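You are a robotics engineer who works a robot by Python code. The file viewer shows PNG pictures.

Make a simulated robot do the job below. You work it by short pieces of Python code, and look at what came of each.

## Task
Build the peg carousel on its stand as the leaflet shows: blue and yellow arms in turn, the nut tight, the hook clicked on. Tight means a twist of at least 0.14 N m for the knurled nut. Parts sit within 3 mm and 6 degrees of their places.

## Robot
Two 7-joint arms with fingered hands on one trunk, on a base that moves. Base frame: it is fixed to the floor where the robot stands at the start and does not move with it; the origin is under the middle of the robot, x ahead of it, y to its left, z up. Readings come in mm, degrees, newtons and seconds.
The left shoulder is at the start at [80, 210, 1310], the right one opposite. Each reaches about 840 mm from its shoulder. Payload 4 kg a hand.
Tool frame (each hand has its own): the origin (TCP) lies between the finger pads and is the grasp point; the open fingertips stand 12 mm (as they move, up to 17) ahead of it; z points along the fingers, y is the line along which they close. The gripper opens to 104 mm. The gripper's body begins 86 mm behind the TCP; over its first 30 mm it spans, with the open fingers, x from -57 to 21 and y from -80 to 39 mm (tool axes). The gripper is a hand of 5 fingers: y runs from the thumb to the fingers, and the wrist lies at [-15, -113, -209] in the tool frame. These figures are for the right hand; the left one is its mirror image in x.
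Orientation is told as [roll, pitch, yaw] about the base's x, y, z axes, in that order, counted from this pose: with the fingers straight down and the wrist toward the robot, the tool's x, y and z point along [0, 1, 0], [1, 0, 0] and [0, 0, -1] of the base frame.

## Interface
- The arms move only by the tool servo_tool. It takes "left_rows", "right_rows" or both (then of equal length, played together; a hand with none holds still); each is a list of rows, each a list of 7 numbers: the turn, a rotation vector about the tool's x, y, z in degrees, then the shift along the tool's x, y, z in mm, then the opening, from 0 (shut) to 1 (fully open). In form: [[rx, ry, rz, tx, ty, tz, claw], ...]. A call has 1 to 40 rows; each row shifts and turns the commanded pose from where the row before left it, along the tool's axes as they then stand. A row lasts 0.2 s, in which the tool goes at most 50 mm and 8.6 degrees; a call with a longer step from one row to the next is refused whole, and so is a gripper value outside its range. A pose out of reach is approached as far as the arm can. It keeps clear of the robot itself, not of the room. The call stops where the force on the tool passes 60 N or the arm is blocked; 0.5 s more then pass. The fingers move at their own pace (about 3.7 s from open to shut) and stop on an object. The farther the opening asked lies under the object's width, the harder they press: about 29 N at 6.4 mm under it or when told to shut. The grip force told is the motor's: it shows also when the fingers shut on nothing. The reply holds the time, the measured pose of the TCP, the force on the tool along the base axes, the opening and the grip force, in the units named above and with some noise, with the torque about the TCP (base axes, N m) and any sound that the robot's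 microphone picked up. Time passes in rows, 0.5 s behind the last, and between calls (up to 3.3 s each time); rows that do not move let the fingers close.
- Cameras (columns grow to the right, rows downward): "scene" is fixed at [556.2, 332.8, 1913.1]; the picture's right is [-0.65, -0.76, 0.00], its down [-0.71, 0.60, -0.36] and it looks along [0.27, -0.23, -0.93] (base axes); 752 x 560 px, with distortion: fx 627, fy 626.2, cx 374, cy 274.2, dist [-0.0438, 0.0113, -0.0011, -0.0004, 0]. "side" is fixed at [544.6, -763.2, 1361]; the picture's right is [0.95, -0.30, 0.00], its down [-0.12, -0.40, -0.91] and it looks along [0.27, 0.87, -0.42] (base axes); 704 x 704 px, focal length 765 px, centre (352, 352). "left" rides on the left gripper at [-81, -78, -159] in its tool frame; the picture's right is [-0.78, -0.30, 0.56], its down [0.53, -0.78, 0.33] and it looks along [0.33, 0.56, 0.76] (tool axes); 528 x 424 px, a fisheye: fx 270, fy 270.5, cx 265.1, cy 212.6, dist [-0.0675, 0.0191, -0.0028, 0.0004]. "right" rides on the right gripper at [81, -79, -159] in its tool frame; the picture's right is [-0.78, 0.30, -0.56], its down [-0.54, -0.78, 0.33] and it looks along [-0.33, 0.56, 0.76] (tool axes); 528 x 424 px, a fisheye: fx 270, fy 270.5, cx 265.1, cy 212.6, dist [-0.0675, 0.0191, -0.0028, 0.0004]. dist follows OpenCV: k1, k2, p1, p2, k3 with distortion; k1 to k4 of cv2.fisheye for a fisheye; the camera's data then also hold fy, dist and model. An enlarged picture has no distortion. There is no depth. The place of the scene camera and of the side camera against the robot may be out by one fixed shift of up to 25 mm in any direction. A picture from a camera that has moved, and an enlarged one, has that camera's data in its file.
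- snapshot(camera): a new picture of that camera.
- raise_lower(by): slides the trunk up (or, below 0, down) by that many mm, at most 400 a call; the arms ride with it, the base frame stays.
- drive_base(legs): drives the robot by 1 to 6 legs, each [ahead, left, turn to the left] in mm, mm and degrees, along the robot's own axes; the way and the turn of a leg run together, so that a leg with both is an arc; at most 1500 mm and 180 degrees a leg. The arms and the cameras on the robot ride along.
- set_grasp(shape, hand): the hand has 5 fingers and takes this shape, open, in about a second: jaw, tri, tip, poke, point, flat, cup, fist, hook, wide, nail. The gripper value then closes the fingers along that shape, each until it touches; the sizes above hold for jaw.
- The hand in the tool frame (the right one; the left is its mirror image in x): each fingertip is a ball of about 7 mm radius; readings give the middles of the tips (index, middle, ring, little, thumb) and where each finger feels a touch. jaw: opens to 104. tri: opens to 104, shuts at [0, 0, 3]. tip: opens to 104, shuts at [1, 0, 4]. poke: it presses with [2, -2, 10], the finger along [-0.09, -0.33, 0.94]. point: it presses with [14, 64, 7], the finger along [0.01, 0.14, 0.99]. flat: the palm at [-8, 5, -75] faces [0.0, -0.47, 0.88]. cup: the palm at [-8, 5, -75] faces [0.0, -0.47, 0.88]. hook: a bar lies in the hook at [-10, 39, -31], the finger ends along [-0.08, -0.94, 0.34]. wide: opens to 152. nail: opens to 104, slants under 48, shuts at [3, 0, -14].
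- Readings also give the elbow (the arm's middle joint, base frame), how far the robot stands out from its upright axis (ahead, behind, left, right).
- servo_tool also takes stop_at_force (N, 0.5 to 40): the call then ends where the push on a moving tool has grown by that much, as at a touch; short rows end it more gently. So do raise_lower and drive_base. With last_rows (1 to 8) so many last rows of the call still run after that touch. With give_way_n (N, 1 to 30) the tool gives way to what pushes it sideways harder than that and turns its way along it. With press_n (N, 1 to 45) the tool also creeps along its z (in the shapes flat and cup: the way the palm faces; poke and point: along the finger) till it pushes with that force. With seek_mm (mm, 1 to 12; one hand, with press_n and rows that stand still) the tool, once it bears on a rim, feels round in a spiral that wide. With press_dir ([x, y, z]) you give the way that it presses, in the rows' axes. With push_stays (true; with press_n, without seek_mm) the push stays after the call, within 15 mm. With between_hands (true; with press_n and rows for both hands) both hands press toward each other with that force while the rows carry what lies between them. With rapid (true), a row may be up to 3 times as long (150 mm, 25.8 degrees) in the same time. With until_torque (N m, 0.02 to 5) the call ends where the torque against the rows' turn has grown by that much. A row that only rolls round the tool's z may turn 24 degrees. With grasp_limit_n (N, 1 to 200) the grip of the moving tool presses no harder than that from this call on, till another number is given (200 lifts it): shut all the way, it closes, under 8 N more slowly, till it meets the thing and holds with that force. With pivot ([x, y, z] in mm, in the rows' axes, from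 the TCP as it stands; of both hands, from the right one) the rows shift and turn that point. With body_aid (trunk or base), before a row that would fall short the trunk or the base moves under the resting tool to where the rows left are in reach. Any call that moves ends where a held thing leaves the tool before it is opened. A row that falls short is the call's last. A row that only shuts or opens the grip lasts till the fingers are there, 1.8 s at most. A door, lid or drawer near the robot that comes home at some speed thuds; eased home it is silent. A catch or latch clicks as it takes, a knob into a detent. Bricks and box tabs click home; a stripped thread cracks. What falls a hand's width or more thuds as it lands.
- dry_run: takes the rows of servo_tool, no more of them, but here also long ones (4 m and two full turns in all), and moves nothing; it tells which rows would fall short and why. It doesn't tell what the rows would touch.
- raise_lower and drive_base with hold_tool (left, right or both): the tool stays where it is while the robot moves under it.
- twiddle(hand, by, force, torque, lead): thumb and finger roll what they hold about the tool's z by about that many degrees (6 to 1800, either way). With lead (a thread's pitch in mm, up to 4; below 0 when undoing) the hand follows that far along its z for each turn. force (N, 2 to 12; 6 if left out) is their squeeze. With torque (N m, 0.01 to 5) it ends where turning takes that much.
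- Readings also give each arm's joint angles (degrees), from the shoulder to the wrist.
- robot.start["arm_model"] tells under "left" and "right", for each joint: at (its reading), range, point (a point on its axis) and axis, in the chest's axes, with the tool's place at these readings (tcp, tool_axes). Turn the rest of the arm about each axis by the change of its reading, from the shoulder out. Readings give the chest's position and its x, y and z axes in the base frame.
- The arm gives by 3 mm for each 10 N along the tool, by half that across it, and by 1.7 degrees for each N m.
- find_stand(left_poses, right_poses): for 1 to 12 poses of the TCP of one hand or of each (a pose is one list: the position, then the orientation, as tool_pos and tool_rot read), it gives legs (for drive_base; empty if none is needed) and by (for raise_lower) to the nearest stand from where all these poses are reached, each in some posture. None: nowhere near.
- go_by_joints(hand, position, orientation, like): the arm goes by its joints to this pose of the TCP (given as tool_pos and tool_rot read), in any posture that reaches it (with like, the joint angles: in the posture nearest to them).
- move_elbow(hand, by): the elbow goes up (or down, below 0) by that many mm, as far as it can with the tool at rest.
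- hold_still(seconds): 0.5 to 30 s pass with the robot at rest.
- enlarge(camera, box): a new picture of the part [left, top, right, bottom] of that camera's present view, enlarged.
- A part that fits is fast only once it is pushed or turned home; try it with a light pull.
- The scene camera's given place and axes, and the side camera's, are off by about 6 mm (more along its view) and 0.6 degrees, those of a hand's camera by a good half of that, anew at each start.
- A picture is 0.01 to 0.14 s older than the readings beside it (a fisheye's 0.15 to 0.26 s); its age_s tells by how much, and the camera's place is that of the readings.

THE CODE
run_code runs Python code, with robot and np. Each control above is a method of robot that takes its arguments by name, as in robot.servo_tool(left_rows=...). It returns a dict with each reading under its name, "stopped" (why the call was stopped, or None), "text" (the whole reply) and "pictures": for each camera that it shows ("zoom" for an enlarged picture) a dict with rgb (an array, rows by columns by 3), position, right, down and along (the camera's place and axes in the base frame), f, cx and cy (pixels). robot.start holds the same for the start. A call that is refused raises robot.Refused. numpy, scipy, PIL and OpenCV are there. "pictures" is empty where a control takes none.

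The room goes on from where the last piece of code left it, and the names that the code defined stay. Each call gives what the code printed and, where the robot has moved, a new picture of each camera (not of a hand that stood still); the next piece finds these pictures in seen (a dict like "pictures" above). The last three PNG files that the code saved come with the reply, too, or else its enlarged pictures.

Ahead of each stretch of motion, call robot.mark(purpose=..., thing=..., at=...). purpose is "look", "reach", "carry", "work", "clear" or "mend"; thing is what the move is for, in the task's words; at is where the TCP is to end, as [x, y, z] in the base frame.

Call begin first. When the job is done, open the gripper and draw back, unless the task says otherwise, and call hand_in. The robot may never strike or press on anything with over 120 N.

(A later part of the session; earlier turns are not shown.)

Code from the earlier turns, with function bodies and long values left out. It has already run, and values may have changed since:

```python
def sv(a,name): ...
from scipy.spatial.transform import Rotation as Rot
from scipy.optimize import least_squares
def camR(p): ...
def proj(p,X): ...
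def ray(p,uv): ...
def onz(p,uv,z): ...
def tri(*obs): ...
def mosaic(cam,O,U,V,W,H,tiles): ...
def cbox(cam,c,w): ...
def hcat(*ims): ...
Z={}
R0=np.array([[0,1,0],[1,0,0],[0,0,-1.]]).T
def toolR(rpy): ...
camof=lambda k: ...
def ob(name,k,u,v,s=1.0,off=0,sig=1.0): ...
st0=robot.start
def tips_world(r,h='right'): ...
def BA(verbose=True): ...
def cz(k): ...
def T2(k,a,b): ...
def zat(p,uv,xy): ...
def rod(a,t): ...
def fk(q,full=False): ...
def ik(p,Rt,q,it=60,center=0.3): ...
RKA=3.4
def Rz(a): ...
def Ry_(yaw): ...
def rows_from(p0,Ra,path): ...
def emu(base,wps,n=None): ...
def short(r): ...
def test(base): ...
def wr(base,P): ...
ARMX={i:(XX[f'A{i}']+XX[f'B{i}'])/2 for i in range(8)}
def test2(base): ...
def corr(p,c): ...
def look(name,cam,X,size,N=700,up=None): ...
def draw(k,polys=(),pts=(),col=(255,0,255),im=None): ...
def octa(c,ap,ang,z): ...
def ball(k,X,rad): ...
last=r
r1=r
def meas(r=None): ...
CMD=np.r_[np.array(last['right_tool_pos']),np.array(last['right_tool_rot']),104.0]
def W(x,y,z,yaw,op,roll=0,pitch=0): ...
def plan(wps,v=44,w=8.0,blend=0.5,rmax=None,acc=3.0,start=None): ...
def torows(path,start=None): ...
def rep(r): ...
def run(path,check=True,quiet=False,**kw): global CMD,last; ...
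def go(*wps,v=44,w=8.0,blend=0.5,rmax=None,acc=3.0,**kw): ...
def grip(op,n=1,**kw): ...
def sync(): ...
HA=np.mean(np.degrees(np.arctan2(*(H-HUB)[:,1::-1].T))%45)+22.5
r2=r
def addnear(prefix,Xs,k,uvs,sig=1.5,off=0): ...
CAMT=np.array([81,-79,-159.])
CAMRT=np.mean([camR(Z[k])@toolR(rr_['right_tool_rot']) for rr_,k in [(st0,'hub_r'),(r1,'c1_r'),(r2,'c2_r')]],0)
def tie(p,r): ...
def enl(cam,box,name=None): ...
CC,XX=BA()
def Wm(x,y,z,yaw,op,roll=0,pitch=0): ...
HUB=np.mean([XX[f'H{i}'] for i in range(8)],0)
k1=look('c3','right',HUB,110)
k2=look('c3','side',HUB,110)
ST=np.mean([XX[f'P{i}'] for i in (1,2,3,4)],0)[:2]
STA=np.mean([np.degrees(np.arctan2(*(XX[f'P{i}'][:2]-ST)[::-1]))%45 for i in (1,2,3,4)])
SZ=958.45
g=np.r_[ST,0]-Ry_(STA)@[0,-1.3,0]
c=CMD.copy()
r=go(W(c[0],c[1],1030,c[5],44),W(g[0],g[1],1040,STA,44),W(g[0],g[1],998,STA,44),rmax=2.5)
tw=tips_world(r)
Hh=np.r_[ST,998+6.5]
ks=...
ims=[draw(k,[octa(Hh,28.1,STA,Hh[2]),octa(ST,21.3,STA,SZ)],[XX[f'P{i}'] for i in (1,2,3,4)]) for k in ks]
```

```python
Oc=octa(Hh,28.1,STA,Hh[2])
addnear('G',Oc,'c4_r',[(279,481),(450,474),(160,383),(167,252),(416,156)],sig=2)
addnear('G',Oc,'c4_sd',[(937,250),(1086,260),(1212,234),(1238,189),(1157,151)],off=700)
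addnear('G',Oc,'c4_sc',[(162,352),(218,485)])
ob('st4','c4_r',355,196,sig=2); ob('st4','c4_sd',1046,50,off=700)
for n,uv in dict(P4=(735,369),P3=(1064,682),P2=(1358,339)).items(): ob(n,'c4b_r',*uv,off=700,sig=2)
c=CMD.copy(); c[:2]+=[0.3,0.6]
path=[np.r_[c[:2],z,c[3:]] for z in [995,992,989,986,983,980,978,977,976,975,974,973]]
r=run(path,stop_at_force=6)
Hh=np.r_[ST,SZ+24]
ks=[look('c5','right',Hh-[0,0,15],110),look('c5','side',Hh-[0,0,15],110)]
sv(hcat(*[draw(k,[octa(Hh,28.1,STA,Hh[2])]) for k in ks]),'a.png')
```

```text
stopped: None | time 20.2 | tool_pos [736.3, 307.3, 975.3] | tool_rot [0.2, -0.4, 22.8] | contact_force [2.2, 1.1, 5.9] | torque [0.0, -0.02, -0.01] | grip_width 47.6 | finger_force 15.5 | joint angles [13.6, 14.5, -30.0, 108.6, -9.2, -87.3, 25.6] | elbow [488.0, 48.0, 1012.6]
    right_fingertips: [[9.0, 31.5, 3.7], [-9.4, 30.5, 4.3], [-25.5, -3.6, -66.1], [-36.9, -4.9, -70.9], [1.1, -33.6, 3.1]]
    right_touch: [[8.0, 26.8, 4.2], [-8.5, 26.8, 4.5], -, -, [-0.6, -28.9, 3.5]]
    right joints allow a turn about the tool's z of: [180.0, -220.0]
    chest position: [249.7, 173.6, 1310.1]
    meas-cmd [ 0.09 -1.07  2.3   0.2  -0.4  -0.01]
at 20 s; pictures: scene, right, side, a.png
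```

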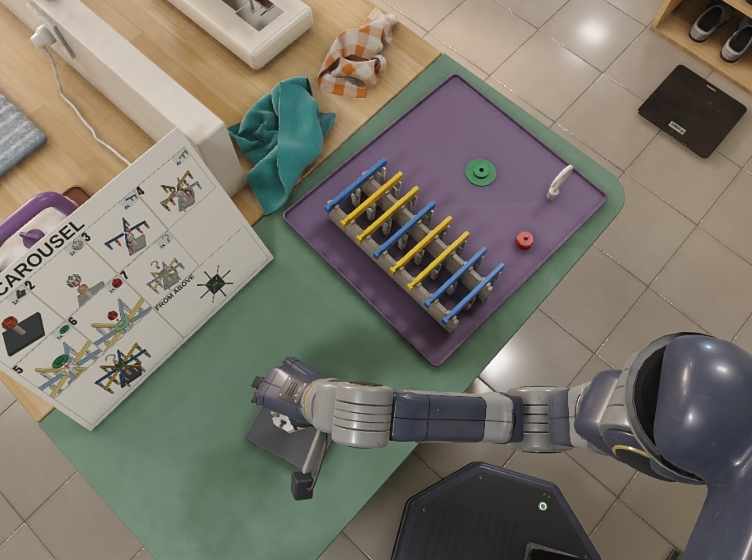

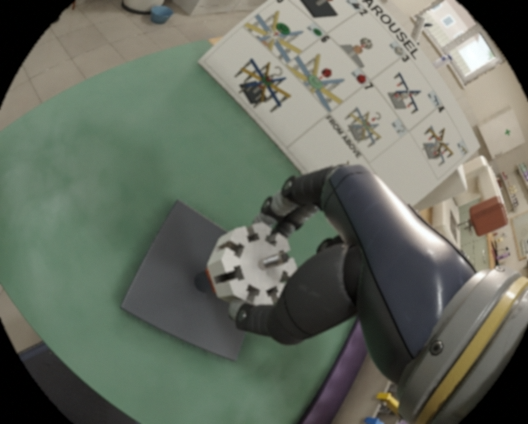

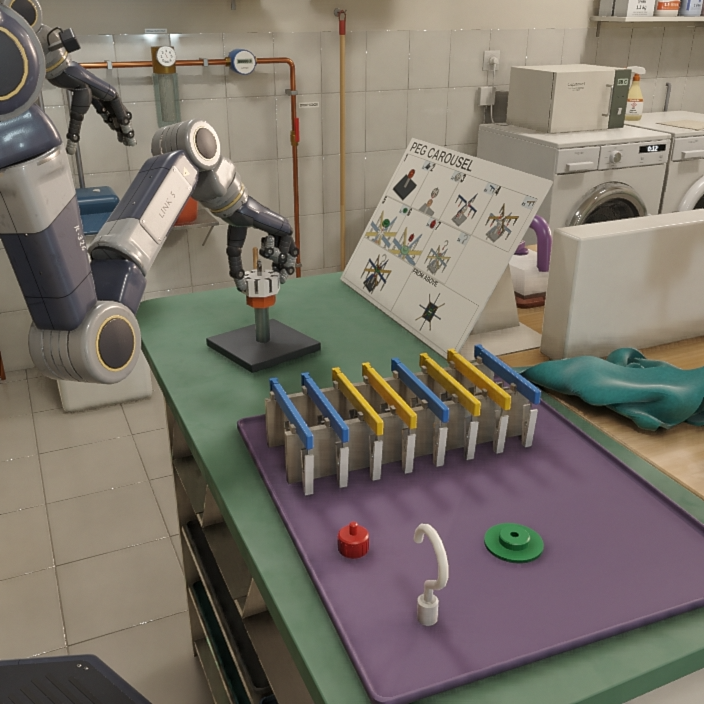

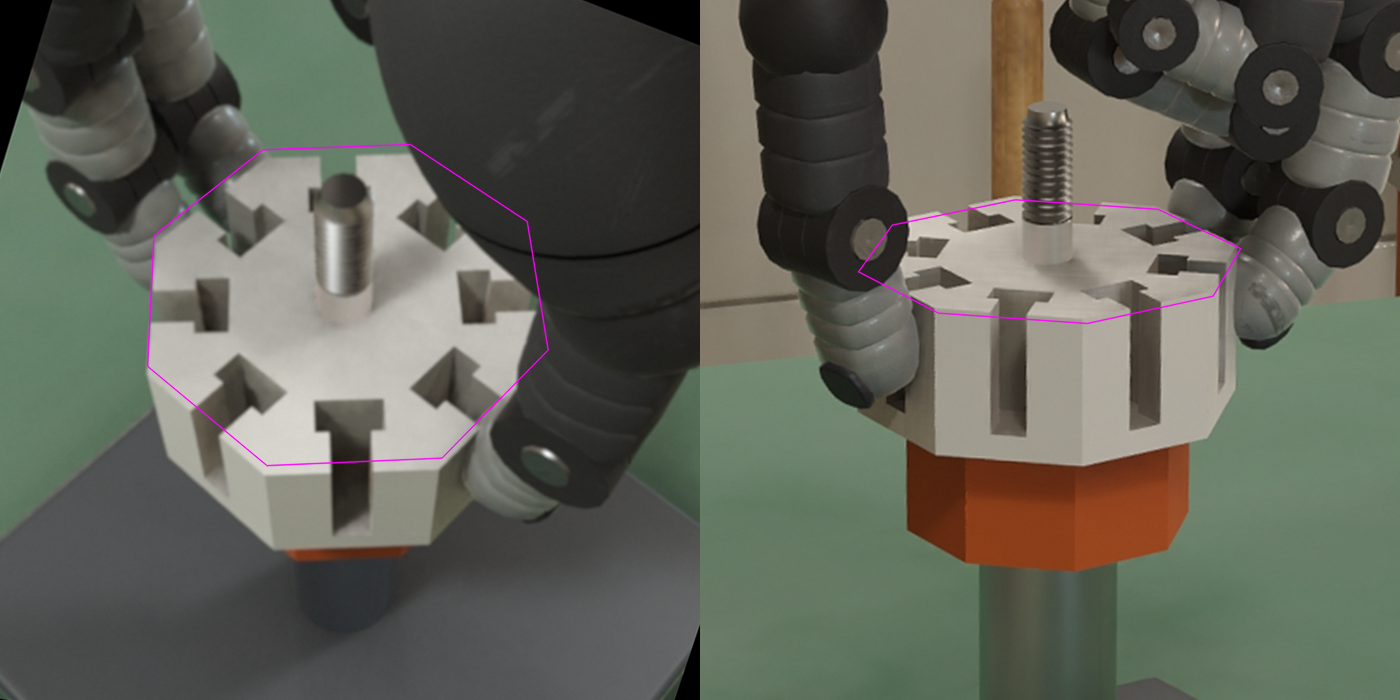

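```python
Oc=octa(Hh,28.1,STA,Hh[2])
addnear('J',Oc,'c5_r',[(267,475),(437,471),(148,378),(155,249)],sig=2)
ob('st5','c5_r',344,188,sig=2); ob('st5','c5_sd',1048,107,off=700)
CC,XX=BA(verbose=False); print(CC)
def upd():
    global ST,STA,SZ,ARMX,RKA
    ST=np.mean([XX[f'P{i}'] for i in (1,2,3,4)],0)[:2]; STA=np.mean([np.degrees(np.arctan2(*(XX[f'P{i}'][:2]-ST)[::-1]))%45 for i in (1,2,3,4)]); SZ=np.mean([XX[f'O{i}'][2] for i in range(5)])
    ARMX={i:(XX[f'A{i}']+XX[f'B{i}'])/2 for i in range(8)}; d=ARMX[7]-ARMX[0]; RKA=np.degrees(np.arctan2(d[1],d[0]))
    print(ST,STA,SZ,RKA,ARMX[0],ARMX[7])
upd()
tip0=T2('a0',(657,86),(1134,417))[0]; d=ARMX[0]-tip0; print('arm0 dir',np.degrees(np.arctan2(d[1],d[0])),np.linalg.norm(d))
DG=38.0
def gpt(i): return ARMX[i]+Ry_(RKA)@[-DG,0.5,4.0]
robot.mark(purpose='clear',thing='hub',at=[float(CMD[0]),float(CMD[1]),1030])
c=CMD.copy(); c[2]+=1.5; c[6]=68
run([c],check=False,quiet=True); grip(68,quiet=True); print(last['right_grip_width'],last['right_finger_force'])
g=gpt(0)
robot.mark(purpose='reach',thing='blue arm',at=[float(x) for x in g])
r=go(W(c[0],c[1],1045,c[5],68),W(g[0],g[1],1020,RKA,18),W(g[0],g[1],g[2]+25,RKA,18),rmax=1.2)
def armpoly(T,R,z=0):
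    # T: top centre of the T face; R: tool-like axes (x toward the T end, z down)
    P=np.array([[0,4.5],[0,-4.5],[-4.5,-4.5],[-4.5,-2.2],[-13.5,-2.2],[-13.5,-3.5],[-143.5,-3.5],[-143.5,3.5],[-13.5,3.5],[-13.5,2.2],[-4.5,2.2],[-4.5,4.5]])
    return T+np.c_[P,np.full(len(P),z)]@R.T
tw=tips_world(r)
ks=[look('p0','right',g+[0,15,0],120),look('p0','side',g+[0,0,15],120)]
sv(hcat(*[draw(k,[armpoly(ARMX[i],Ry_(RKA)) for i in (0,1)]+[ball(k,tw[i],7) for i in (0,1,4)]) for k in ks]),'a.png')
Hh=np.r_[ST,SZ+24.5]
ks=[look('h0','scene',Hh,80),look('h0','side',Hh,80)]
sv(hcat(*[draw(k) for k in ks]),'b.png')
```

```text
{'scene': array([21.08, -3.64, 10.48, -0.24, -0.31, -0.08]), 'side': array([ -2.35,   7.63, -15.96,   0.15,  -0.12,   0.02]), 'right': array([ 0.23, -2.66,  8.23,  0.36, -0.28,  0.23]), 'left': array([ 0.28, -0.38, -3.82,  0.02, -0.16, -0.23])}
[734.56 307.47] 22.81684921059966 957.9506708383864 3.2717578560745113 [694.48  34.1  946.4 ] [973.04  50.02 946.5 ]
arm0 dir 93.42038151587106 142.19030156665235
67.5 0.1
stopped: None | time 24.9 | tool_pos [695.6, -3.9, 969.0] | tool_rot [0.0, 0.3, 3.1] | contact_force [-0.1, 0.1, -0.3] | torque [-0.03, 0.0, 0.01] | grip_width 17.3 | finger_force 0.1 | joint angles [52.2, -13.7, 3.2, 131.2, 15.7, -83.6, -22.3] | elbow [344.7, 70.1, 1022.3]
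    right_fingertips: [[7.8, 14.1, 3.0], [-9.0, 13.8, 2.9], [-25.1, -7.8, -56.2], [-35.7, -7.9, -62.2], [0.4, -13.8, 3.0]]
    right joints allow a turn about the tool's z of: [70.0, -50.0]
    chest position: [250.3, 173.6, 1308.4]
    meas-cmd [-1.55 -0.09  1.6   0.    0.3  -0.17]
at 25 s; pictures: scene, right, side, a.png, b.png
```

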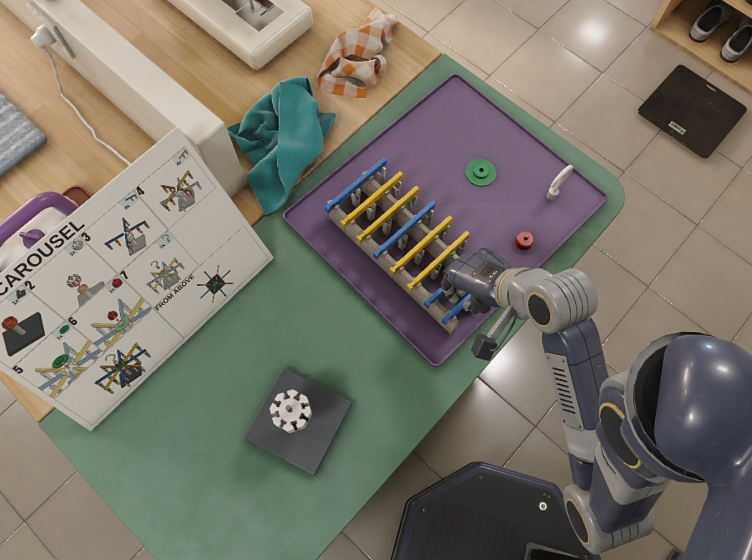

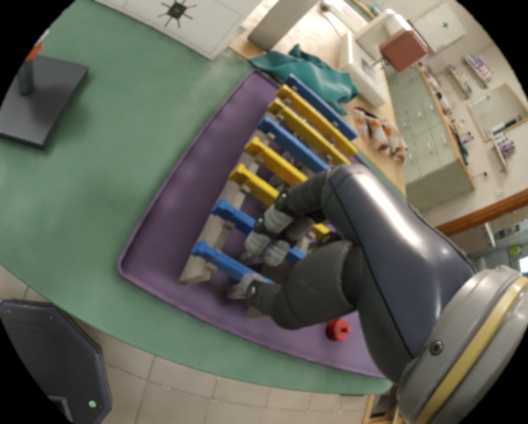

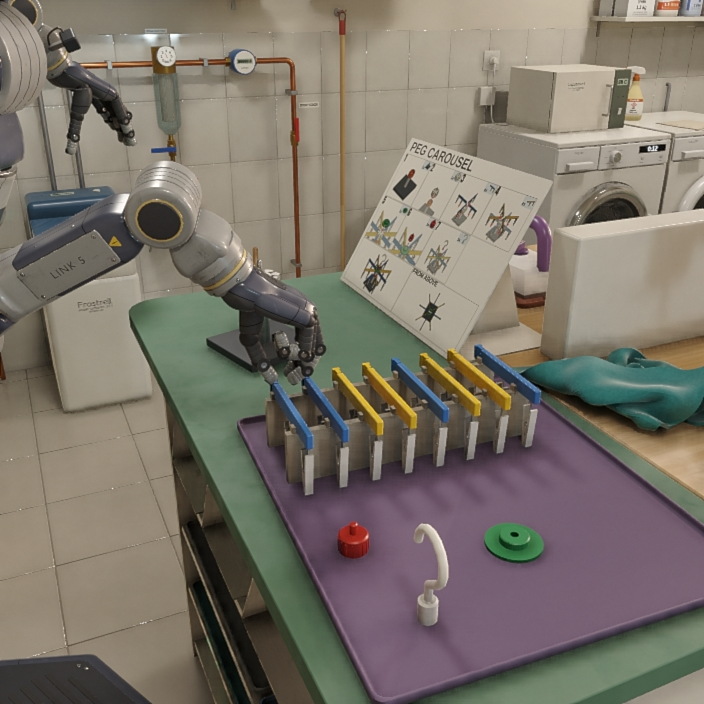

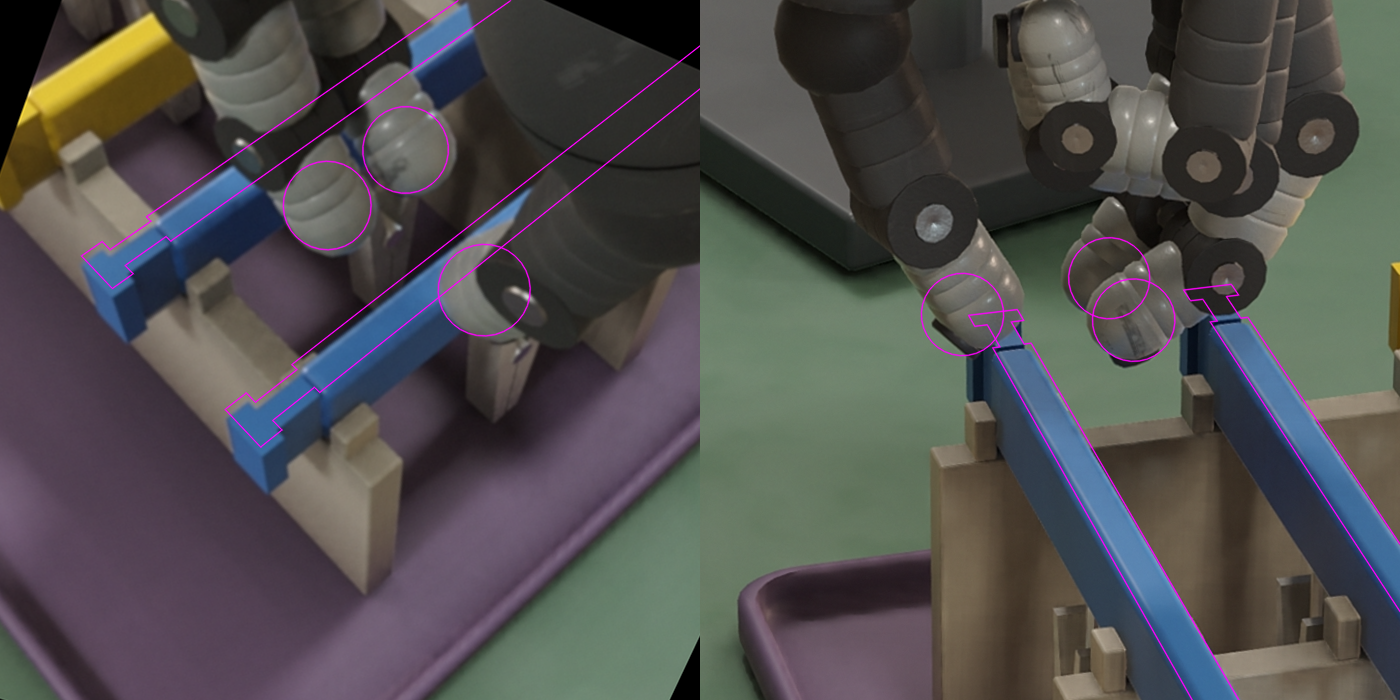

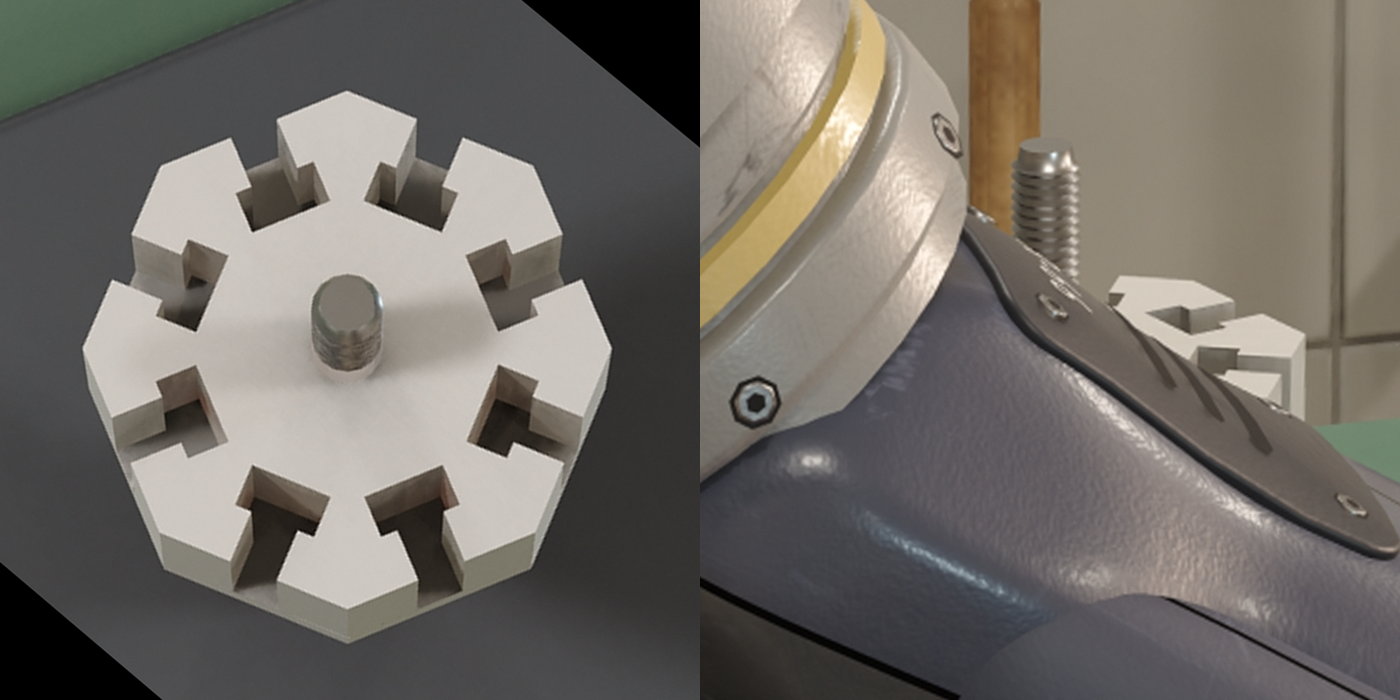

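```python
def ontool(k,uv,axis,val,r=None):
    r=r or last; p=cz(k); Rt=toolR(r['right_tool_rot']); o=(p['position']-r['right_tool_pos'])@Rt; d=ray(p,uv)@Rt
    return np.squeeze(o+d*((val-o[axis])/d[:,axis])[:,None])
for uv in [(1228,275),(1266,275),(1226,314),(1134,320),(1134,366),(1316,130),(1315,195)]: print(uv,ontool('p0_sd',(uv[0]-700,uv[1]),0,-16))
print('thumb',ontool('p0_sd',(233,223),0,-8),ontool('p0_sd',(188,223),0,-8))
print('index dip',ontool('p0_r',(246,152),0,16))
hc=onz(cz('h0_sc'),[(347,91),(533,165),(611,348),(535,532),(348,609),(161,533),(83,350),(160,167)],SZ+24.5); HC=hc.mean(0); HA2=np.mean((np.degrees(np.arctan2(*(hc-HC)[:,1::-1].T))+22.5)%45)
print(HC,HA2,np.linalg.norm(hc-HC,axis=1))
print('stud',tri((cz('h0_sc'),(347,304)),(cz('h0_sd'),(345,146))))
sl=onz(cz('h0_sc'),[(253,466),(329,498),(312,538),(295,532),(277,581),(231,562),(252,514),(236,506)],HC[2])-HC
a=np.radians(HA2+135); print(sl[:,:2]@np.array([[np.cos(a),-np.sin(a)],[np.sin(a),np.cos(a)]]))
q=onz(cz('p0_r'),[(228,417),(263,452),(285,437),(277,426),(320,396),(303,378),(257,409),(249,401)],ARMX[0][2]-0.5); print((q-q[:2].mean(0))@Ry_(RKA))
print('T height',zat(cz('p0_r'),(268,495),q[1]),q[1], zat(cz('p0_sd'),(968-700,396),XX['A0']))
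```

```text
(1228, 275) [-16.    28.28  -7.12]
(1266, 275) [-16.    34.98  -6.32]
(1226, 314) [-16.    28.09   0.19]
(1134, 320) [-16.    11.94  -0.66]
(1134, 366) [-16.    12.05   8.04]
(1316, 130) [-16.    43.04 -32.28]
(1315, 195) [-16.    43.22 -20.28]
thumb [ -8.   -20.79 -18.84] [ -8.   -28.47 -19.74]
index dip [16.   22.84 -9.28]
[734.73 307.78 982.45] 22.72961175949327 [30.22 30.3  30.15 30.15 30.18 30.14 30.2  30.22]
stud (array([ 734.46,  307.97, 1006.86]), [0.4, 0.4])
[[16.72 -4.76]
 [16.86  4.66]
 [21.87  4.62]
 [21.97  2.57]
 [27.97  2.83]
 [27.93 -2.84]
 [21.9  -2.75]
 [21.74 -4.79]]
[[  0.12   4.29   0.  ]
 [ -0.12  -4.29   0.  ]
 [ -4.46  -4.65   0.  ]
 [ -4.77  -2.29   0.  ]
 [-13.54  -2.89   0.  ]
 [-13.64   1.5    0.  ]
 [ -4.32   2.23   0.  ]
 [ -4.28   4.23   0.  ]]
T height 927.4342556354496 [689.14  33.94 945.9 ] 930.0026744611512
at 25 s; pictures: none, as the robot has not moved
```

```python
def gpt(i): return ARMX[i]+Ry_(RKA)@[-DG,0.0,5.0]
g=gpt(0); off=(meas()-CMD[:6])[:3]*0.7
r=go(W(*(g-off),RKA,14),v=10,acc=2)
print('arm in tool',(ARMX[0]-meas()[:3])@toolR(meas()[3:]))
k0=look('p0a','side',g,80)
assert np.linalg.norm(r['right_contact_force'])<3
r=grip(0,n=2,grasp_limit_n=200)
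tw=tips_world(r)
ks=[look('p0b','right',g+[0,15,0],100),look('p0b','side',g,80),k0]
sv(hcat(*[draw(k,[armpoly(ARMX[i],Ry_(RKA)) for i in (0,1)]) for k in ks]),'a.png')
```

```text
stopped: None | time 26.2 | tool_pos [696.3, -3.9, 942.2] | tool_rot [-0.1, 0.3, 3.1] | contact_force [-1.1, -0.4, -0.7] | torque [0.02, 0.0, 0.0] | grip_width 13.9 | finger_force 0.0 | joint angles [51.9, -17.1, 3.1, 127.4, 15.9, -76.5, -23.8] | elbow [329.4, 75.1, 1028.8]
    right_fingertips: [[9.2, 14.0, 4.5], [-8.6, 14.3, 3.9], [-25.2, -7.3, -55.4], [-36.8, -7.9, -61.9], [-0.7, -15.0, 3.1]]
    right_touch: [-, [-8.1, 37.1, -5.0], -, -, -]
    right joints allow a turn about the tool's z of: [80.0, -60.0]
    chest position: [250.1, 173.7, 1308.4]
    meas-cmd [-1.44 -0.12  1.92 -0.1   0.3  -0.17]
arm in tool [38.03  0.22 -4.27]
stopped: None | time 27.9 | tool_pos [696.5, -4.0, 942.2] | tool_rot [-0.1, 0.3, 3.1] | contact_force [-0.3, 0.3, 0.4] | torque [-0.03, 0.02, 0.01] | grip_width 1.3 | finger_force 29.1 | joint angles [51.9, -17.0, 3.1, 127.4, 16.0, -76.5, -23.8] | elbow [329.4, 75.1, 1028.8]
    right_mean force: [0.04, 0.33, 0.14]
    right_fingertips: [[8.8, 7.6, 3.8], [-8.4, 7.5, 3.8], [-24.5, -6.9, -61.6], [-35.7, -7.1, -68.3], [2.3, -7.2, 3.0]]
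    right_touch: [[8.9, 3.4, 3.7], [-8.2, 4.2, 3.8], -, -, [1.8, -3.4, 3.2]]
    right joints allow a turn about the tool's z of: [80.0, -60.0]
    chest position: [250.3, 173.7, 1308.3]
    meas-cmd [-1.24 -0.22  1.92 -0.1   0.3  -0.17]
at 28 s; pictures: scene, right, side
```

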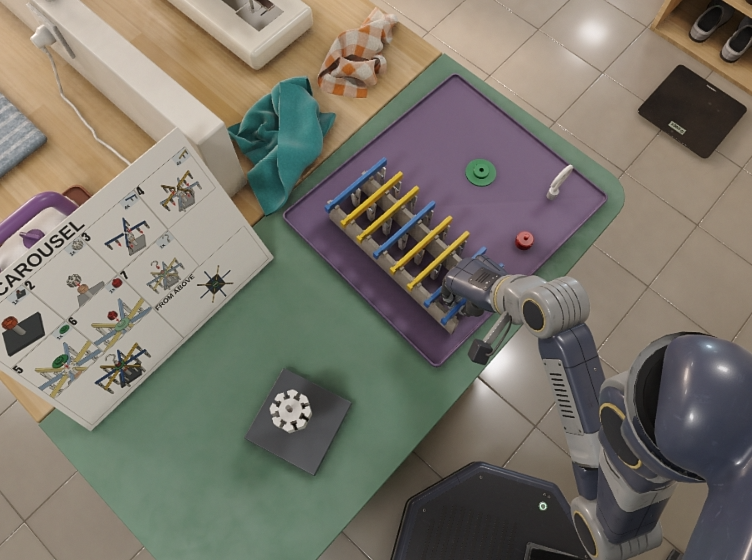

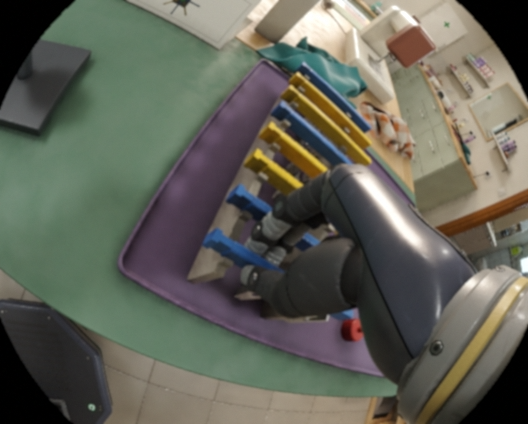

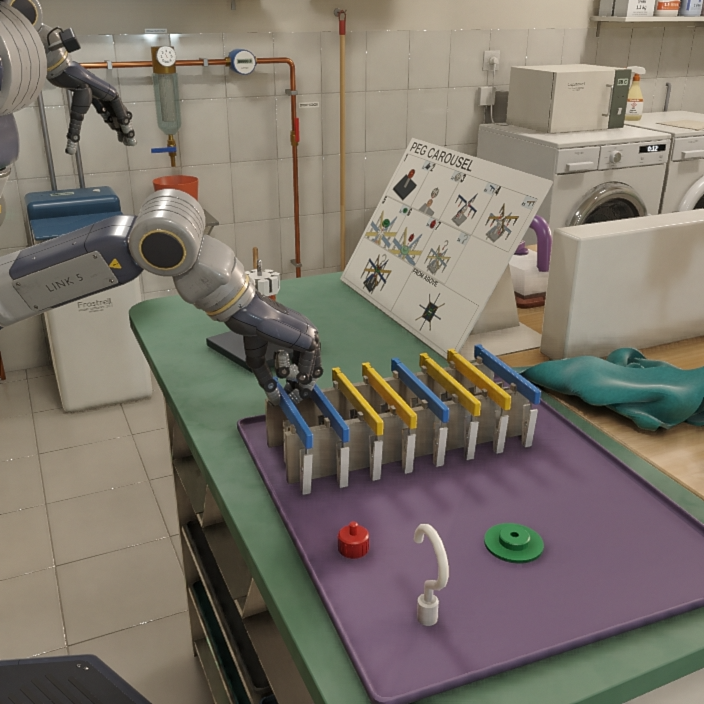

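View /workdir/runs/start0/a.png

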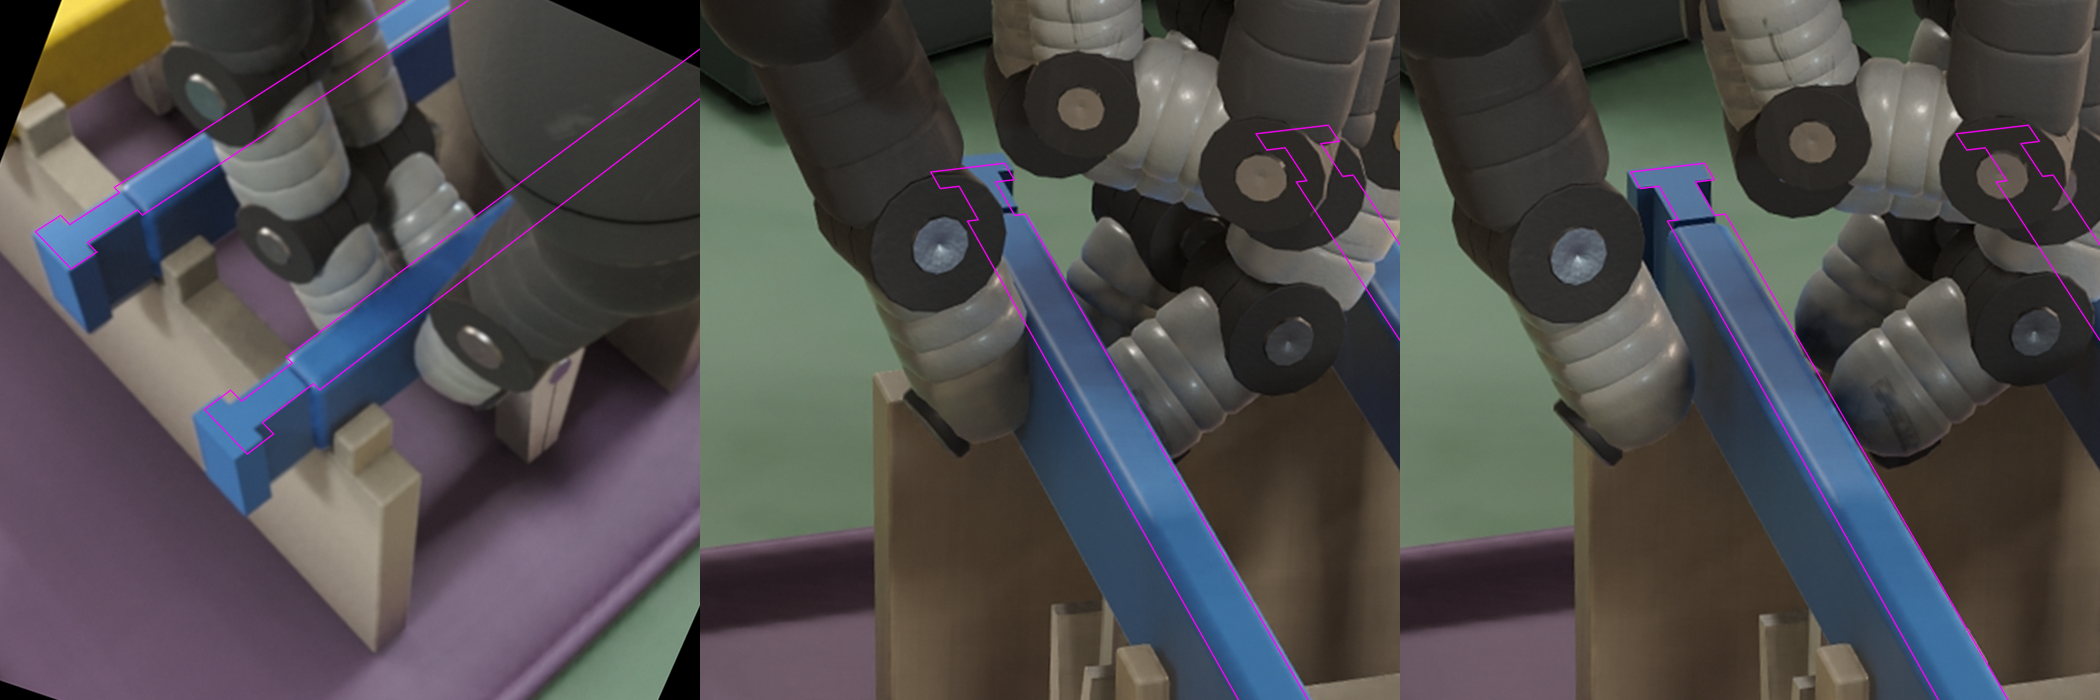

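```python
def slotT(k,dz=0,rad=17.2):
    ph=np.radians(HA2+45*k); return HC+[rad*np.cos(ph),rad*np.sin(ph),dz]
def slotyaw(k):
    y=HA2+45*k+90
    return y-360 if y>225 else y
TIN=np.array([40.0,0.1,-4.3])
def slottcp(k,dz): return slotT(k,dz)-Ry_(slotyaw(k))@TIN
def hubpoly(z=0):
    P=[]
    for k in range(8):
        R=Rz(HA2+45*k)
        P+=[R@[x,y,z] for x,y in [(27.9,-11.56),(27.9,-2.7),(21.9,-2.7),(21.9,-4.72),(16.9,-4.72),(16.9,4.72),(21.9,4.72),(21.9,2.7),(27.9,2.7)]]
    return np.array(P)+HC
def views(name,k,ov=True):
    m=meas(); Rt=toolR(m[3:]); T=m[:3]+Rt@TIN; c=(T+slotT(k))/2+Rt@[-4,0,0]
    ks=[look(name,'right',c,60),look(name,'side',c,70),look(name,'scene',c,70),look(name+'w','side',T+Rt@[-70,0,20],180,N=900),look(name+'w','scene',T+Rt@[-70,0,0],180,N=900)]
    ims=[draw(kk,[],list(hubpoly())+list(armpoly(T,Rt)) if ov else []) for kk in ks]
    sv(hcat(*ims[:2]),'a.png'); sv(ims[2],'b.png'); sv(hcat(*ims[3:]),'c.png'); return ks
K=0; t=slottcp(K,23); y=slotyaw(K); c=CMD.copy()
robot.mark(purpose='carry',thing='blue arm',at=[float(x) for x in slottcp(K,0)])
r=go(W(c[0],c[1],1050,c[5],0),W(t[0],t[1],1050,y,0),W(*t,y,0),rmax=0.8)
ks=views('i0',K)
```

```text
stopped: None | time 32.4 | tool_pos [786.3, 327.5, 1002.3] | tool_rot [-0.1, 0.2, 112.6] | contact_force [-0.1, -0.5, -0.4] | torque [0.0, 0.02, 0.02] | grip_width 0.6 | finger_force 29.1 | joint angles [21.0, 43.8, -21.5, 71.6, 52.7, -101.1, -67.6] | elbow [619.6, 71.8, 1078.8]
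    right_fingertips: [[8.8, 7.6, 3.8], [-7.6, 8.6, 4.7], [-24.8, -3.4, -64.8], [-37.3, -5.9, -70.5], [0.8, -8.0, 3.4]]
    right_touch: [[9.2, 3.3, 3.0], [-8.4, 4.7, 4.6], -, -, [0.8, -2.8, 2.6]]
    right joints allow a turn about the tool's z of: [250.0, -110.0]
    chest position: [250.8, 174.1, 1310.3]
    meas-cmd [-1.22 -2.29  1.15 -0.1   0.2  -0.13]
at 32 s; pictures: scene, right, side, a.png, b.png, c.png
```

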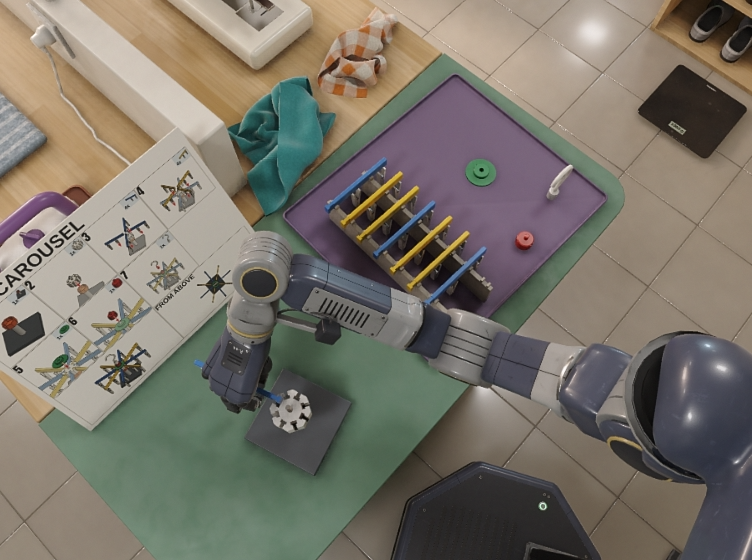

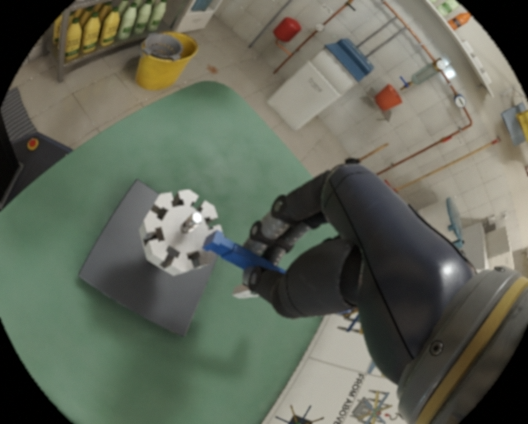

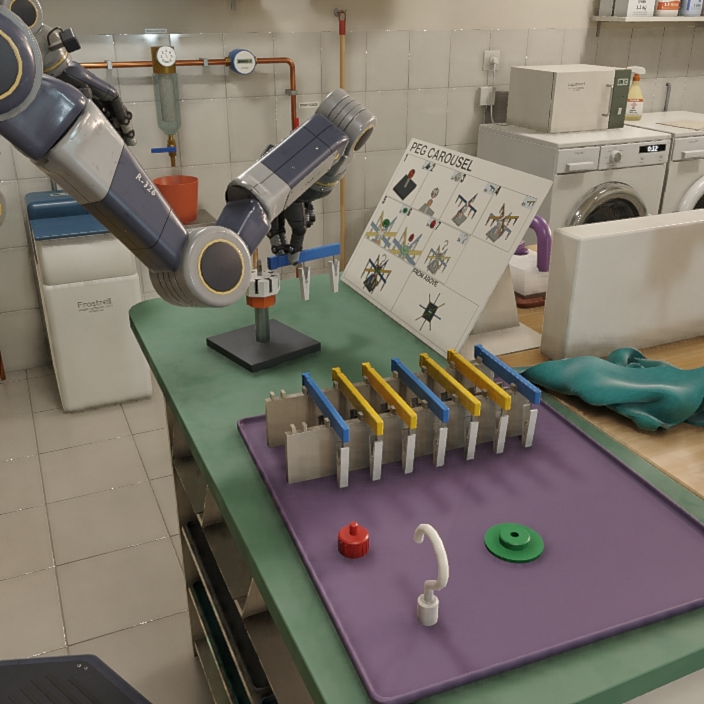

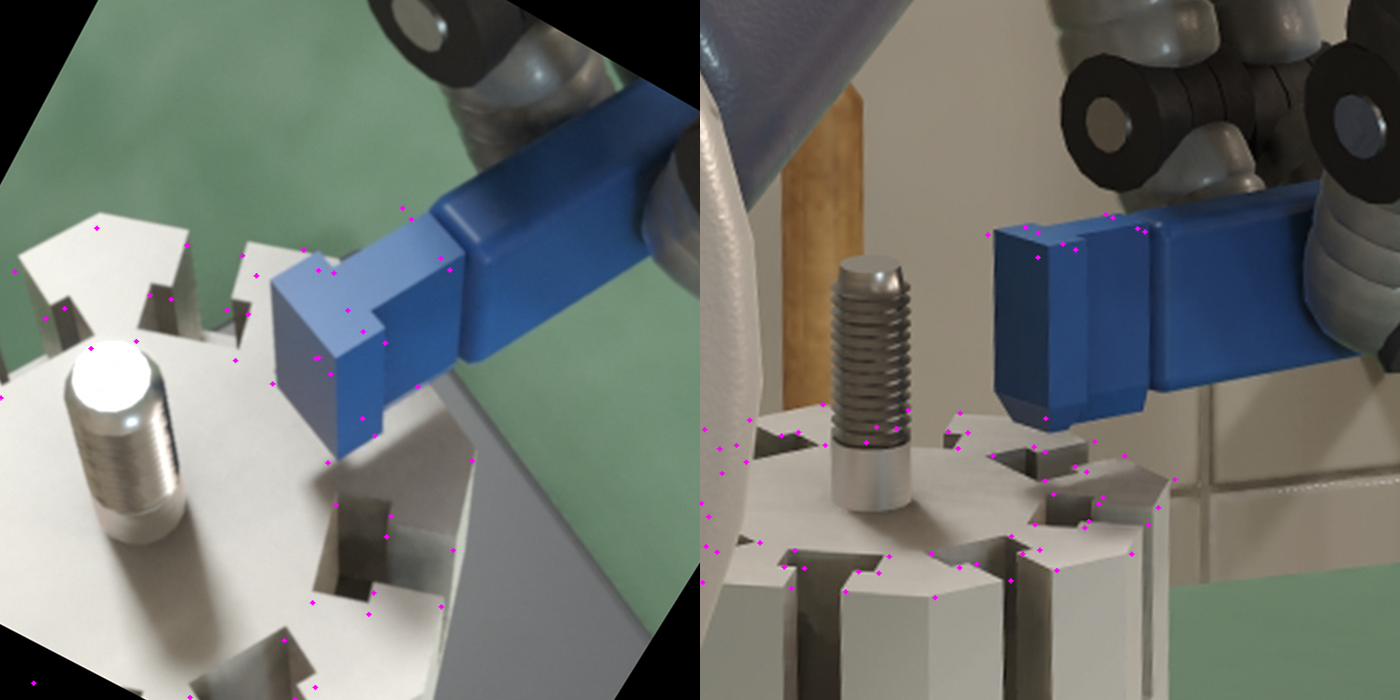

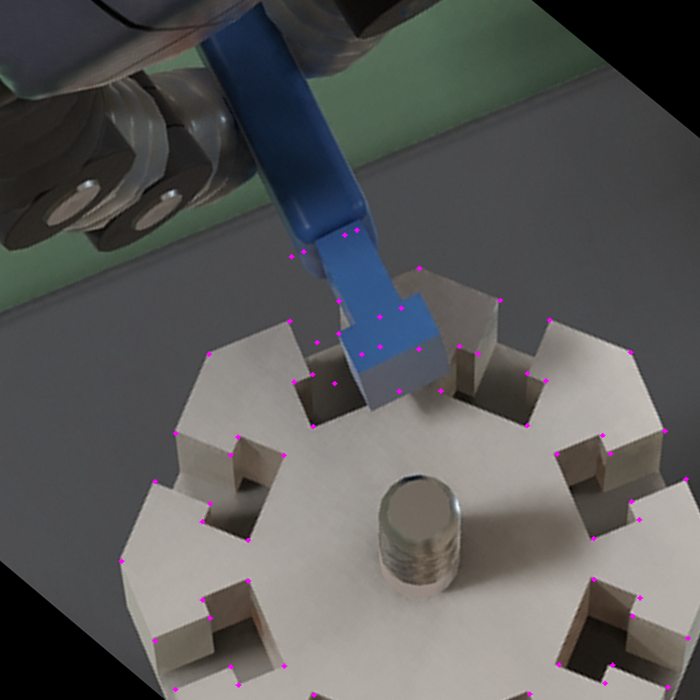

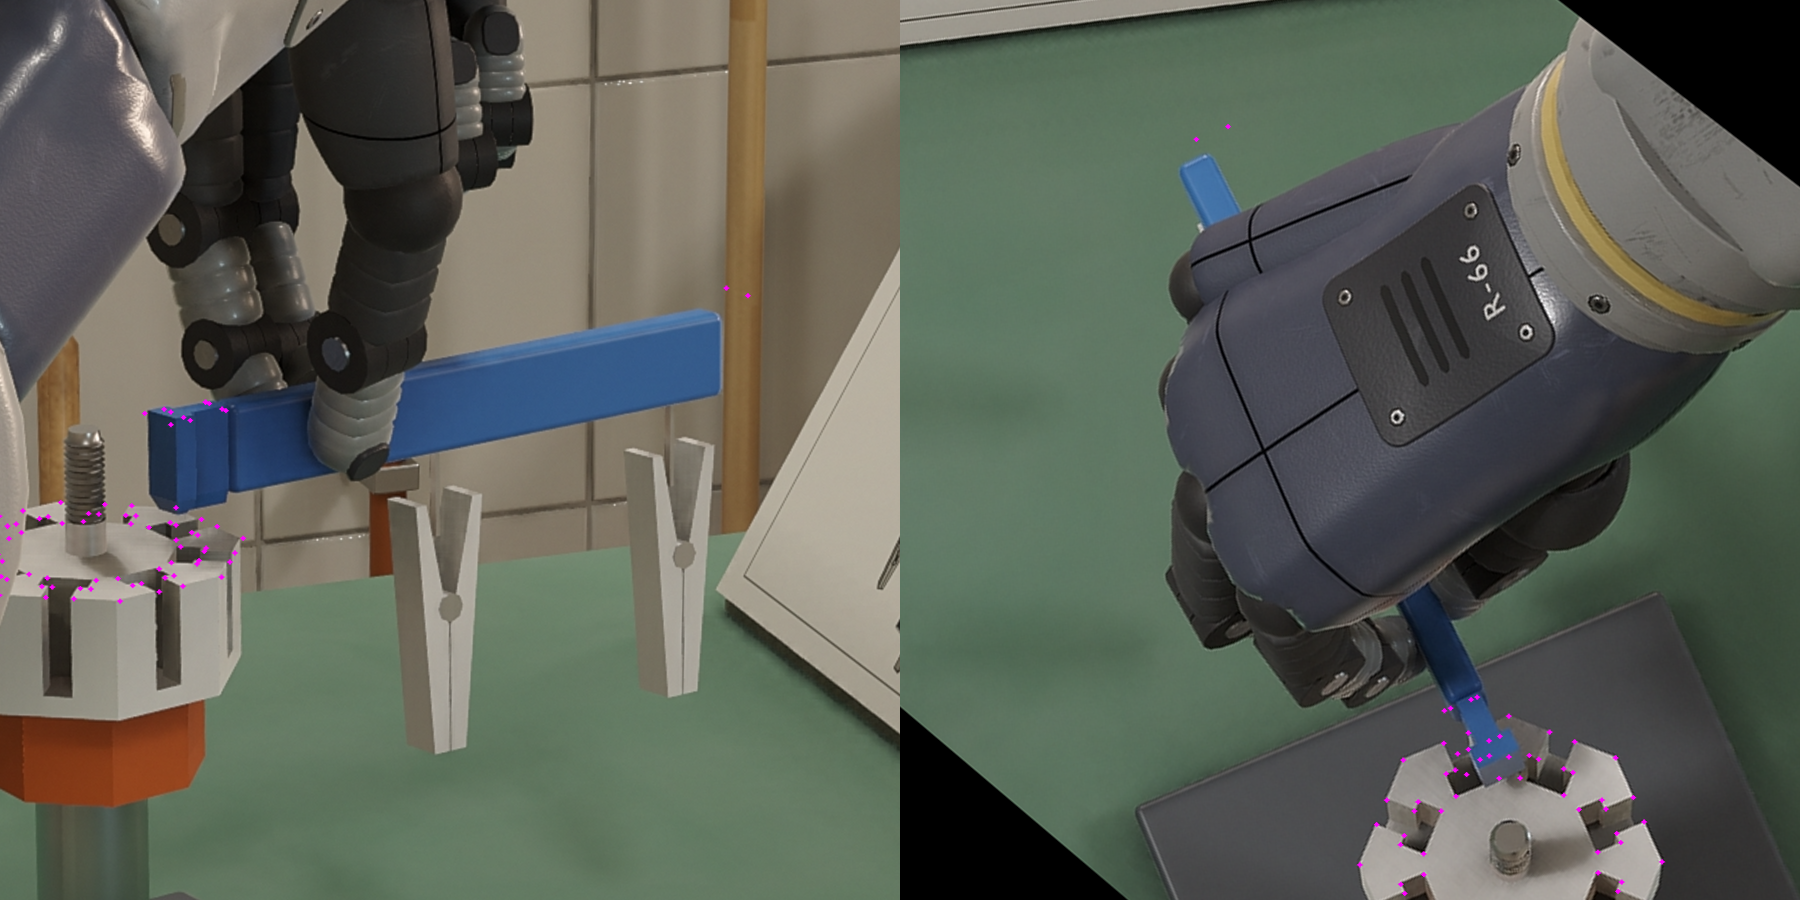

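```python
AP={'F+':(0,4.4,0),'F-':(0,-4.4,0),'B+':(-4.4,4.4,0),'B-':(-4.4,-4.4,0),'Fb+':(0,4.4,17),'Fb-':(0,-4.4,17),'Bb-':(-4.4,-4.4,17),'Bb+':(-4.4,4.4,17),'N+':(-13.4,2.35,0),'N-':(-13.4,-2.35,0),'tip':(-141,0,0.4),'tipb-':(-141,-3.2,17.6),'tipb+':(-141,3.2,17.6),'tipc':(-141.3,0,9)}
FITS=[]
def fitarm(K,picks,hubp,prior=None,quiet=False):
    m=meas(); Rt=toolR(m[3:]); HP=np.vstack([hubpoly(),HC+[0,0,24.4]])
    keys=list(picks); assoc={}
    cams=sorted({camof(k) for k in keys})
    for k,uvs in hubp.items():
        q=proj(cz(k),HP); uvs=np.array(uvs,float)
        best=min(((np.minimum(np.linalg.norm(uvs[:,None]-q[None]-[dx,dy],axis=2).min(1),12).sum()+0.03*np.hypot(dx,dy),dx,dy) for dx in range(-30,31,2) for dy in range(-30,31,2)))
        assoc[k]=(HP[np.linalg.norm(uvs[:,None]-q[None]-best[1:],axis=2).argmin(1)],uvs)
    def cam(k,x):
        i=cams.index(camof(k)); d=x[6+6*i:12+6*i]
        return lambda X: proj(cz(k),(np.atleast_2d(X)-HC)@Rot.from_rotvec(np.radians(d[3:])).as_matrix().T+HC+d[:3])
    def res(x,show=False):
        T=m[:3]+Rt@x[:3]; R=Rt@Rot.from_rotvec(np.radians(x[3:6])).as_matrix(); r=[]
        for k in keys:
            f=cam(k,x)
            for n,uv in picks[k].items():
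                e=f(T+R@AP[n])[0]-uv; r+=list(e/(2.5 if n.startswith('tip') else 1.2))
            if show: print(' ',k,{n:np.round(f(T+R@AP[n])[0]-uv,1).tolist() for n,uv in picks[k].items()})
        for k,(X,uv) in assoc.items():
            e=cam(k,x)(X)-uv; r+=list(e.ravel()/1.2)
            if show: print('  hub',k,'rms',np.sqrt((e**2).mean()).round(1),'max',abs(e).max().round(1))
        for i,c in enumerate(cams):
            d=x[6+6*i:12+6*i]
            if c=='right': r+=list(d[:3]/1.0)+list(d[3:]/0.25)
            else: r+=list((d[:3]-CAMOFF[c])/0.25)+list(d[3:]/0.1)
        r+=list((x[:3]-TIN)/3)+list(x[3:6]/4)
        return np.array(r)
    s=least_squares(res,np.r_[TIN,np.zeros(3+6*len(cams))],loss='soft_l1',f_scale=2); x=s.x
    res(x,True); sig=np.sqrt(np.diag(np.linalg.inv(s.jac.T@s.jac)))
    print('in hand',x[:6],'+-',sig[:6]); print({c:x[6+6*i:12+6*i] for i,c in enumerate(cams)})
    Rin=Rot.from_rotvec(np.radians(x[3:6])).as_matrix(); T=m[:3]+Rt@x[:3]; Rs=Ry_(slotyaw(K))
    print('T in slot frame (inward, y, down)',(T-slotT(K))@Rs,'rot',np.degrees(Rot.from_matrix(Rs.T@Rt@Rin).as_rotvec()))
    FITS.append((K,x.copy(),cams))
    return dict(K=K,tin=x[:3],Rin=Rin,m=m,cmd=CMD.copy())
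def rpy_of(R,near):
    e=Rot.from_matrix(R@R0.T).as_euler('xyz',degrees=True); e[2]+=360*np.round((near-e[2])/360); return e
def target(F,dz):
    K=F['K']; Rt=Ry_(slotyaw(K))@F['Rin'].T; p=slotT(K,dz)-Rt@F['tin']
    w=np.r_[p,rpy_of(Rt,F['m'][5]),0]; w[:6]-=F['m']-F['cmd'][:6]; return w
CAMOFF={'scene':np.zeros(3),'side':np.array([-0.5,0,0])}
o7=lambda d,o=700:({n:(u-o,v) for n,(u,v) in d.items()} if isinstance(d,dict) else [(u-o,v) for u,v in d])
F=fitarm(0,{'i0_r':{'F+':(271,280),'F-':(337,360),'B-':(384,324),'B+':(318,253),'Fb-':(338,461),'N-':(464,251),'N+':(429,212)},
 'i0_sd':o7({'F+':(994,229),'F-':(1048,246),'B-':(1086,238),'B+':(1031,223),'Fb+':(995,390),'Fb-':(1050,409)}),
 'i0_sc':{'F+':(358,371),'F-':(439,335),'B-':(421,294),'B+':(340,330),'Fb+':(370,409),'Fb-':(449,374)},
 'i0w_sd':{'tip':(709,312),'tipb-':(721,393)},'i0w_sc':{'tip':(294,159)}},
 {'i0_r':[(101,213),(20,256),(190,231),(248,242),(477,450),(445,597),(315,591),(287,627),(339,494)],
  'i0_sd':o7([(929,598),(841,592),(1051,571),(1135,555),(1170,480),(883,556),(787,550)]),
  'i0_sc':[(209,353),(290,321),(121,561),(632,352),(549,320),(283,455),(527,426),(593,579),(248,580)]})
print(target(F,22)-CMD)
```

```text
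i0_r {'F+': [2.9, -2.6], 'F-': [0.6, -4.9], 'B-': [-0.2, 3.3], 'B+': [1.5, -2.2], 'Fb-': [0.9, -1.7], 'N-': [-3.5, 3.1], 'N+': [-3.3, 2.5]}
  i0_sd {'F+': [1.6, -1.2], 'F-': [0.6, -1.2], 'B-': [-1.8, 0.4], 'B+': [0.1, -1.6], 'Fb+': [0.8, 3.1], 'Fb-': [-1.4, 2.1]}
  i0_sc {'F+': [1.1, 0.6], 'F-': [0.5, -2.2], 'B-': [-0.8, 0.0], 'B+': [-0.1, 2.7], 'Fb+': [0.3, 1.5], 'Fb-': [0.3, -1.6]}
  i0w_sd {'tip': [0.3, -2.8], 'tipb-': [-2.0, -0.1]}
  i0w_sc {'tip': [2.7, 1.0]}
  hub i0_r rms 0.9 max 2.4
  hub i0_sd rms 2.5 max 8.7
  hub i0_sc rms 0.6 max 1.7
in hand [39.96 -2.39 -6.    2.84  2.18 -3.05] +- [0.07 0.07 0.09 0.28 0.16 0.17]
{'right': array([ 0.43,  0.38,  1.71,  0.23, -0.19, -0.44]), 'scene': array([-0.  ,  0.01,  0.01, -0.02,  0.02, -0.05]), 'side': array([-0.49, -0.03, -0.01, -0.  ,  0.06, -0.04])}
T in slot frame (inward, y, down) [  1.99  -4.01 -25.78] rot [ 3.04  2.09 -2.91]
[ 1.2   2.94 -2.24 -2.01 -3.1  -2.87  0.  ]
at 32 s; pictures: none, as the robot has not moved
```

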